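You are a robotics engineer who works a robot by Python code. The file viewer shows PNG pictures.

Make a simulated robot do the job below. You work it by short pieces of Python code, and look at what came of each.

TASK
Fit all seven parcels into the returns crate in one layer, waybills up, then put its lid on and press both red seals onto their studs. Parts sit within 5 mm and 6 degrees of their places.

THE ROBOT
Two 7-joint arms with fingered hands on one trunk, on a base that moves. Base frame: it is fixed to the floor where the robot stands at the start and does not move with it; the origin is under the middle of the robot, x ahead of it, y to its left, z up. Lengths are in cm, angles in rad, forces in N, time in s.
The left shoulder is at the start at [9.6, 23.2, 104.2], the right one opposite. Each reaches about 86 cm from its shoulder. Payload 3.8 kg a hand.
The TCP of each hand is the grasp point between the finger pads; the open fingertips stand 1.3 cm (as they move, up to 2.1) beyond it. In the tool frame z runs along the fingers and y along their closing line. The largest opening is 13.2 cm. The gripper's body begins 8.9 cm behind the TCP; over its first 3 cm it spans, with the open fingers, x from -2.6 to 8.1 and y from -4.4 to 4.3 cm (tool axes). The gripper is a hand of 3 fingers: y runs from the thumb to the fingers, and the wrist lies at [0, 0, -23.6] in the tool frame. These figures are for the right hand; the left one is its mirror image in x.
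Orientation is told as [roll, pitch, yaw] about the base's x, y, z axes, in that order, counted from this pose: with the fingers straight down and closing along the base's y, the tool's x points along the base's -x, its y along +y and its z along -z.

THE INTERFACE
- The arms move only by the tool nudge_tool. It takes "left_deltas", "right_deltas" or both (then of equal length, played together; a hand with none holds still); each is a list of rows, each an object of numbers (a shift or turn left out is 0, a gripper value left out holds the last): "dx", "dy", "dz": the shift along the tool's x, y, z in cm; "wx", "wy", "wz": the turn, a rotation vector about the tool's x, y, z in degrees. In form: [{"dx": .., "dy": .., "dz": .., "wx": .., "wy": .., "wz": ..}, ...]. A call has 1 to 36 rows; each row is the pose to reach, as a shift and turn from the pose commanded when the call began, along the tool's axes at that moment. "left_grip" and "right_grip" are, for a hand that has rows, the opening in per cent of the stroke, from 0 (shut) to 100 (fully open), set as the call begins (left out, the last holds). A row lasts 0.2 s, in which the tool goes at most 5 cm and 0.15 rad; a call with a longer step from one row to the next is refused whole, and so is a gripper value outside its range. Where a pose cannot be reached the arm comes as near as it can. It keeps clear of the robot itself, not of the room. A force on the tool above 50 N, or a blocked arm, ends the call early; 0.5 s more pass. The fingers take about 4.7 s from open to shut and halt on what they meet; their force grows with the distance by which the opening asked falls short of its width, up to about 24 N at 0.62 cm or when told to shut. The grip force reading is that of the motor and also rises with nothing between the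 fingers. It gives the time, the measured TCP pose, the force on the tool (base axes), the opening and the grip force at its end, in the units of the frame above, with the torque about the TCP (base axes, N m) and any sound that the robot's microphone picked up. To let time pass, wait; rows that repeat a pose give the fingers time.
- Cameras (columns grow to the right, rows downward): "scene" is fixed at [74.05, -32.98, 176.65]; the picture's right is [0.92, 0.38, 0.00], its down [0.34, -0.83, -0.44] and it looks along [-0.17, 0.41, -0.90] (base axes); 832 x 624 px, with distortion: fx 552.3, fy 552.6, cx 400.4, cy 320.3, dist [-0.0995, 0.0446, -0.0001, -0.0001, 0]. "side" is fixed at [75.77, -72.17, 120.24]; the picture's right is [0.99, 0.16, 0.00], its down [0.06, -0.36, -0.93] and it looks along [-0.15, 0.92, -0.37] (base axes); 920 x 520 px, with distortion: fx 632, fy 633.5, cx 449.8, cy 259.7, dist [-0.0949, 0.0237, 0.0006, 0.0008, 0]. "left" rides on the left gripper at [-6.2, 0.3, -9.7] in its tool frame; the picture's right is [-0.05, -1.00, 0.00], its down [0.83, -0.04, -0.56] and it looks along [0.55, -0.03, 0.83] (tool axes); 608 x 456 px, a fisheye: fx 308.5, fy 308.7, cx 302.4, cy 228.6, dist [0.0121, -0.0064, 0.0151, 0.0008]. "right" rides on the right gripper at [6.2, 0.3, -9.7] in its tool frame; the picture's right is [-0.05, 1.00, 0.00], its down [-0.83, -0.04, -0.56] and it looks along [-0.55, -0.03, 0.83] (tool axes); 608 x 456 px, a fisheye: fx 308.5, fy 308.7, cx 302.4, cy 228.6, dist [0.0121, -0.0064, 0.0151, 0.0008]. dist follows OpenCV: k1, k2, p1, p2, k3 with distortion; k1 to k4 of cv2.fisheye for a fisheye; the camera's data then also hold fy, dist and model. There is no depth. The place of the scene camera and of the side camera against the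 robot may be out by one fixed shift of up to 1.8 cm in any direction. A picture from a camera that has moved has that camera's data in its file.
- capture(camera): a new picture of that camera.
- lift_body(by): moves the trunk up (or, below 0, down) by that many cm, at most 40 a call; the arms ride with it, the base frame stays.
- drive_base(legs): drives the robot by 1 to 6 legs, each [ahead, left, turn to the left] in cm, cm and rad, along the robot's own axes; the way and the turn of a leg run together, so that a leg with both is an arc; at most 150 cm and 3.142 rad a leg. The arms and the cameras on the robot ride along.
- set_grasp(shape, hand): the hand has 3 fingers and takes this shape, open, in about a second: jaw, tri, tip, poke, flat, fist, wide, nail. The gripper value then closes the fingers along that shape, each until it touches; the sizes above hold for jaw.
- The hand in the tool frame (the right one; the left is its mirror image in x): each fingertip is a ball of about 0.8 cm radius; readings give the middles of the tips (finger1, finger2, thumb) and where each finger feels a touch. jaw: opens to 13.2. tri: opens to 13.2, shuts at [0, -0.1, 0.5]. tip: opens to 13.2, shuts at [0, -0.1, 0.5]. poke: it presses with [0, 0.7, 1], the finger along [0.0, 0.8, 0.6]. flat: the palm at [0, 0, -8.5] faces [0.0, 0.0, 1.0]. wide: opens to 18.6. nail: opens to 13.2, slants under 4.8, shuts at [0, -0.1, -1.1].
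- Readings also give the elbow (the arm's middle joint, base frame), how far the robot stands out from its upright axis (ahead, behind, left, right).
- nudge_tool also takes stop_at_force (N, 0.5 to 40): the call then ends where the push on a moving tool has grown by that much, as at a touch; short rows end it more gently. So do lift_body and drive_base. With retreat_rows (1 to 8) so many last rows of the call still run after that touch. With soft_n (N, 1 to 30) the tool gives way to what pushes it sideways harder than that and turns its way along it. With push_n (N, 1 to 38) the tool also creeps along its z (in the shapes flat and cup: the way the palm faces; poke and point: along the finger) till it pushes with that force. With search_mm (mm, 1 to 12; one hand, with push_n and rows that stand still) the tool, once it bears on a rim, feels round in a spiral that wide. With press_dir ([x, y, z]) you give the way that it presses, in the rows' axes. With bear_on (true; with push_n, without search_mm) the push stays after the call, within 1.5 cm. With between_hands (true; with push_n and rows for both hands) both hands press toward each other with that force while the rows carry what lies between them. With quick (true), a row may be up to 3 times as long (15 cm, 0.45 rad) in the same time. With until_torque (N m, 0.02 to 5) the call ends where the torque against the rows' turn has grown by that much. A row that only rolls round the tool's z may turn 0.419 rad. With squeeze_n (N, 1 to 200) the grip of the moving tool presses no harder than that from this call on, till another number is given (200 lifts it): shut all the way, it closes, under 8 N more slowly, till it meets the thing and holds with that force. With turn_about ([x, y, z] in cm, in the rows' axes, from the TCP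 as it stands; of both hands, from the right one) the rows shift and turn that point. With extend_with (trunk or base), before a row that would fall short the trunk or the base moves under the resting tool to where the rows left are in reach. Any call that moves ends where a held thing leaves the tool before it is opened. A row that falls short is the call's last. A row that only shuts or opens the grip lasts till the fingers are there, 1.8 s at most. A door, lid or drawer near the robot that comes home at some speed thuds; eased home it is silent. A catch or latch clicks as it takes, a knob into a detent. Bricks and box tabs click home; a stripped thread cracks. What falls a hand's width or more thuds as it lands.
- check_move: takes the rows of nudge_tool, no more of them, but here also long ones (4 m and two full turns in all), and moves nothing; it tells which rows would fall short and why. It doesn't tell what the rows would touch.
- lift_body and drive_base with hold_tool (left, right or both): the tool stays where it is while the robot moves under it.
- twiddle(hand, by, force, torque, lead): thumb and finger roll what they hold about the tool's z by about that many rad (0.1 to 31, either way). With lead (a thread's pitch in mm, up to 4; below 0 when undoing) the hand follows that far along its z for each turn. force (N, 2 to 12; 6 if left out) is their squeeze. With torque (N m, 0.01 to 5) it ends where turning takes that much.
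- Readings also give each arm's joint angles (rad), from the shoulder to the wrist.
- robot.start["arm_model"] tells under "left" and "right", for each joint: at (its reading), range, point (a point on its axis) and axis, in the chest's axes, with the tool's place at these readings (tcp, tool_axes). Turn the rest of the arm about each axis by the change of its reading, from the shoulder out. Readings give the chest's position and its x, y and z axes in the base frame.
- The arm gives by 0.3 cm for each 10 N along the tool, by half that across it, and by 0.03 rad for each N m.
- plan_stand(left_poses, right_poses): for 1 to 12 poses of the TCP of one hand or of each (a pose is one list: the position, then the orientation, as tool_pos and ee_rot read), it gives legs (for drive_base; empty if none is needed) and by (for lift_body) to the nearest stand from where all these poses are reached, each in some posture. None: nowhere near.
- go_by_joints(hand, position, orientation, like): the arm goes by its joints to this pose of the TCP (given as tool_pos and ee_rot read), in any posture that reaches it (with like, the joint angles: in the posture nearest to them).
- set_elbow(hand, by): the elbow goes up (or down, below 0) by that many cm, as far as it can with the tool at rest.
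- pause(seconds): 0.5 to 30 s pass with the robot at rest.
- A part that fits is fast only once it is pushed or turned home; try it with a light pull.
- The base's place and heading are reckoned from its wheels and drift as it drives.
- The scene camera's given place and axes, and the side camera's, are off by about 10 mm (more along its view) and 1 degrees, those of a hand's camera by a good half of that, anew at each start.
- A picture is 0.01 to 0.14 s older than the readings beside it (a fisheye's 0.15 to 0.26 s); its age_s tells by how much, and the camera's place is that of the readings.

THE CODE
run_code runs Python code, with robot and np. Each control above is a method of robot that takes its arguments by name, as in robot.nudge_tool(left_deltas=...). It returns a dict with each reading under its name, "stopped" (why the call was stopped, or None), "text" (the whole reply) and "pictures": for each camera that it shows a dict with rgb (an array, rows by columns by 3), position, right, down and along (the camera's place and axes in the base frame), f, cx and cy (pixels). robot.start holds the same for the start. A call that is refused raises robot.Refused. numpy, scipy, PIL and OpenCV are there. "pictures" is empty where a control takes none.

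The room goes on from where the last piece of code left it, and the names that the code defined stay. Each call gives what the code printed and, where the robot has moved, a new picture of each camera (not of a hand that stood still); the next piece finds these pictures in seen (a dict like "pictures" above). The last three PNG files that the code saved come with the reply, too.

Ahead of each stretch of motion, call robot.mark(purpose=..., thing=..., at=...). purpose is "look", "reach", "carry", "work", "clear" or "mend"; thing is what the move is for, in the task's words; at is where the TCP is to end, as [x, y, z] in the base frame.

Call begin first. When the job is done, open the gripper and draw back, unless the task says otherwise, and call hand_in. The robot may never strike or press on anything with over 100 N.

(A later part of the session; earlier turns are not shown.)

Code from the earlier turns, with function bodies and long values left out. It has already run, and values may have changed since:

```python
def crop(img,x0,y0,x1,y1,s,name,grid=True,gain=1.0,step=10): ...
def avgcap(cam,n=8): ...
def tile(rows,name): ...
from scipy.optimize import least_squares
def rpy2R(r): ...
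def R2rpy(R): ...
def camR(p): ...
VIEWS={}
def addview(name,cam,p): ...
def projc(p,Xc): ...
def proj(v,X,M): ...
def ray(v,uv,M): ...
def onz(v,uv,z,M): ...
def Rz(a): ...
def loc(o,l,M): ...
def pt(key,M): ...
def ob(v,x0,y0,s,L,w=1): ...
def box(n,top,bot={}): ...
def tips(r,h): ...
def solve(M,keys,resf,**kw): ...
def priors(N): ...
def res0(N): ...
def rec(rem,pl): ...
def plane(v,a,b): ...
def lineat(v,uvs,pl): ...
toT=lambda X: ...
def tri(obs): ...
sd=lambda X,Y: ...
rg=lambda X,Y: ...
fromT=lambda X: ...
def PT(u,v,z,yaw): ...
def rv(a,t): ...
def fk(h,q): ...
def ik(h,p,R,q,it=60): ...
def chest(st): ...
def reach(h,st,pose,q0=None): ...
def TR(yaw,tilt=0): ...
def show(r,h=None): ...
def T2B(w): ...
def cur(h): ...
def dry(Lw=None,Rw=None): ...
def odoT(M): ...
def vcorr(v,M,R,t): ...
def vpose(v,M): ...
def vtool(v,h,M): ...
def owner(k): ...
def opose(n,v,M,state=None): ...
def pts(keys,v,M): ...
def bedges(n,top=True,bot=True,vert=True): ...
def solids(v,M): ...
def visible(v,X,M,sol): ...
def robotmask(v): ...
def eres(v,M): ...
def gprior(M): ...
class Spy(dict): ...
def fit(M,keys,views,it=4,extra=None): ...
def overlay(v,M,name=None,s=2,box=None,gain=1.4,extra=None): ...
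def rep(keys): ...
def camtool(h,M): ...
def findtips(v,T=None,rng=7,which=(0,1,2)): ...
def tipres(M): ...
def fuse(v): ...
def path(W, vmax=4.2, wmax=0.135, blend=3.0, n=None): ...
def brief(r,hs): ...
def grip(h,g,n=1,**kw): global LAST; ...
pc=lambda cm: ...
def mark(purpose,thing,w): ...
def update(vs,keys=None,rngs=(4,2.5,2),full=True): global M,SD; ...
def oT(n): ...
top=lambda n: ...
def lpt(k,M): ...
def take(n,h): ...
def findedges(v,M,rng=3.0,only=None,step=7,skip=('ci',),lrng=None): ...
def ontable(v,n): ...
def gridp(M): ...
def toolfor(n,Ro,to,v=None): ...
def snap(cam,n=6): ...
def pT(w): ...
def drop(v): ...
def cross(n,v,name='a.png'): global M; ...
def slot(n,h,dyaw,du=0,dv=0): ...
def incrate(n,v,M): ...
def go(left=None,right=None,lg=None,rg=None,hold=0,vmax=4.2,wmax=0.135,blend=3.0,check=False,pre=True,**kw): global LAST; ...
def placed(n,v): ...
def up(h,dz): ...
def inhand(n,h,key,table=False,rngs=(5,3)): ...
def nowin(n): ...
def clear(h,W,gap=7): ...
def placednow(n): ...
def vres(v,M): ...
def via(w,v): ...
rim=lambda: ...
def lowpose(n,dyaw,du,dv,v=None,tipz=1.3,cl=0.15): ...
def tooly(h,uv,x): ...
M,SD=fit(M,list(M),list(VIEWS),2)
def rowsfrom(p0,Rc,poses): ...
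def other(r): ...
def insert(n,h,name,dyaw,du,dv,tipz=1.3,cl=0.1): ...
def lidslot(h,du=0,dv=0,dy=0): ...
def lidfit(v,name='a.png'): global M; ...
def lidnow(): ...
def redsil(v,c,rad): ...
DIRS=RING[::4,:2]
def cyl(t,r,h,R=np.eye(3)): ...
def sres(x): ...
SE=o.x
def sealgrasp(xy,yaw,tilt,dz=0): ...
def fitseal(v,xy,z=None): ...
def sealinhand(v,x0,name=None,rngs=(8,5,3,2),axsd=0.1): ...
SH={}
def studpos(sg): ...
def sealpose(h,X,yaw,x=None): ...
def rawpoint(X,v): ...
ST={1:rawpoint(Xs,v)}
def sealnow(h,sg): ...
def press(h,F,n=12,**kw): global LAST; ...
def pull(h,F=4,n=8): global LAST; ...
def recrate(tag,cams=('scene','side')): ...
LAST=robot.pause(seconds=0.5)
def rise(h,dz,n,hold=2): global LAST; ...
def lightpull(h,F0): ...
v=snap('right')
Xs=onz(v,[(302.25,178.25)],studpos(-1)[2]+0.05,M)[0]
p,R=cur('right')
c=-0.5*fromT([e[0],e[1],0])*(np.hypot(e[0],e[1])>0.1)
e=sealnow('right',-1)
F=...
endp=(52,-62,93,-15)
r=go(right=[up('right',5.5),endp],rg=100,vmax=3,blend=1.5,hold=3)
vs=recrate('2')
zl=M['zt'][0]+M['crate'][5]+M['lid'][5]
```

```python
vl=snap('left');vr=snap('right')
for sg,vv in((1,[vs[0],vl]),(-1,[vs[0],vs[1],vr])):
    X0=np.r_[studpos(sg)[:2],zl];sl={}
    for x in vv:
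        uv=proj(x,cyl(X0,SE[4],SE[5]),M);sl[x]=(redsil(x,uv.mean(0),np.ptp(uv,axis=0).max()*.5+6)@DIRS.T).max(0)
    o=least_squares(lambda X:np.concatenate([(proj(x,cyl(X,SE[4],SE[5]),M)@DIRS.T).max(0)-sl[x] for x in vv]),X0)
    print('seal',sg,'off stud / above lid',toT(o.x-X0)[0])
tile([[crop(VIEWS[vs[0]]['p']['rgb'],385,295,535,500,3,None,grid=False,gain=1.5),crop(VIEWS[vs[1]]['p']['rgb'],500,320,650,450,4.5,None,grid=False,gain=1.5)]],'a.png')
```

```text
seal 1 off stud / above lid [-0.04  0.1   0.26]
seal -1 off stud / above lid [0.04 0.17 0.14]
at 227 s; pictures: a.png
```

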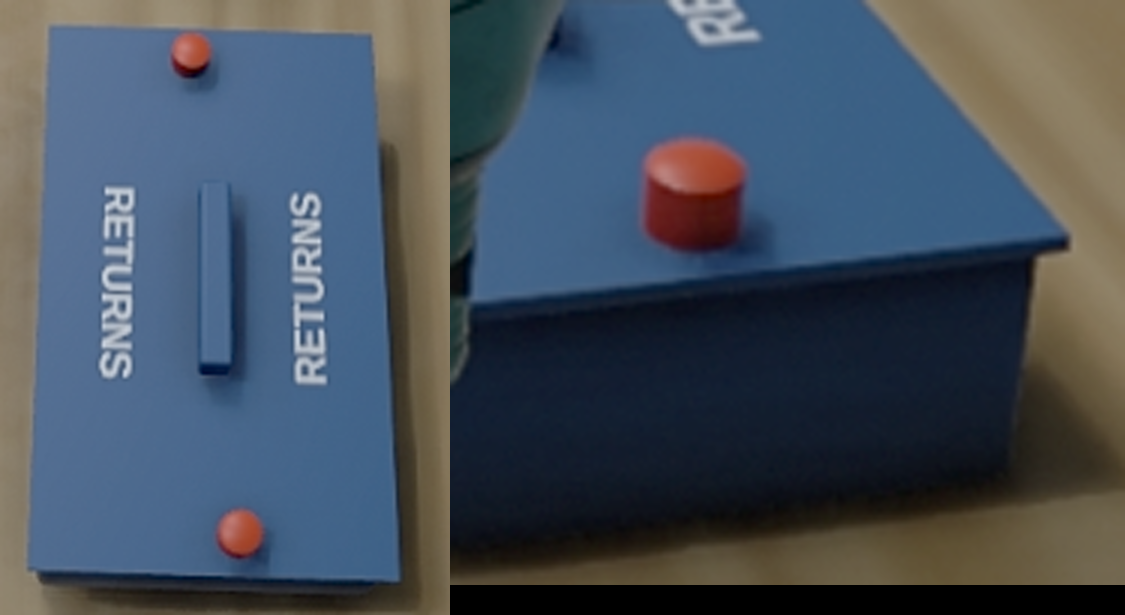

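Request:
hand_in()

```text
Handed in.
```

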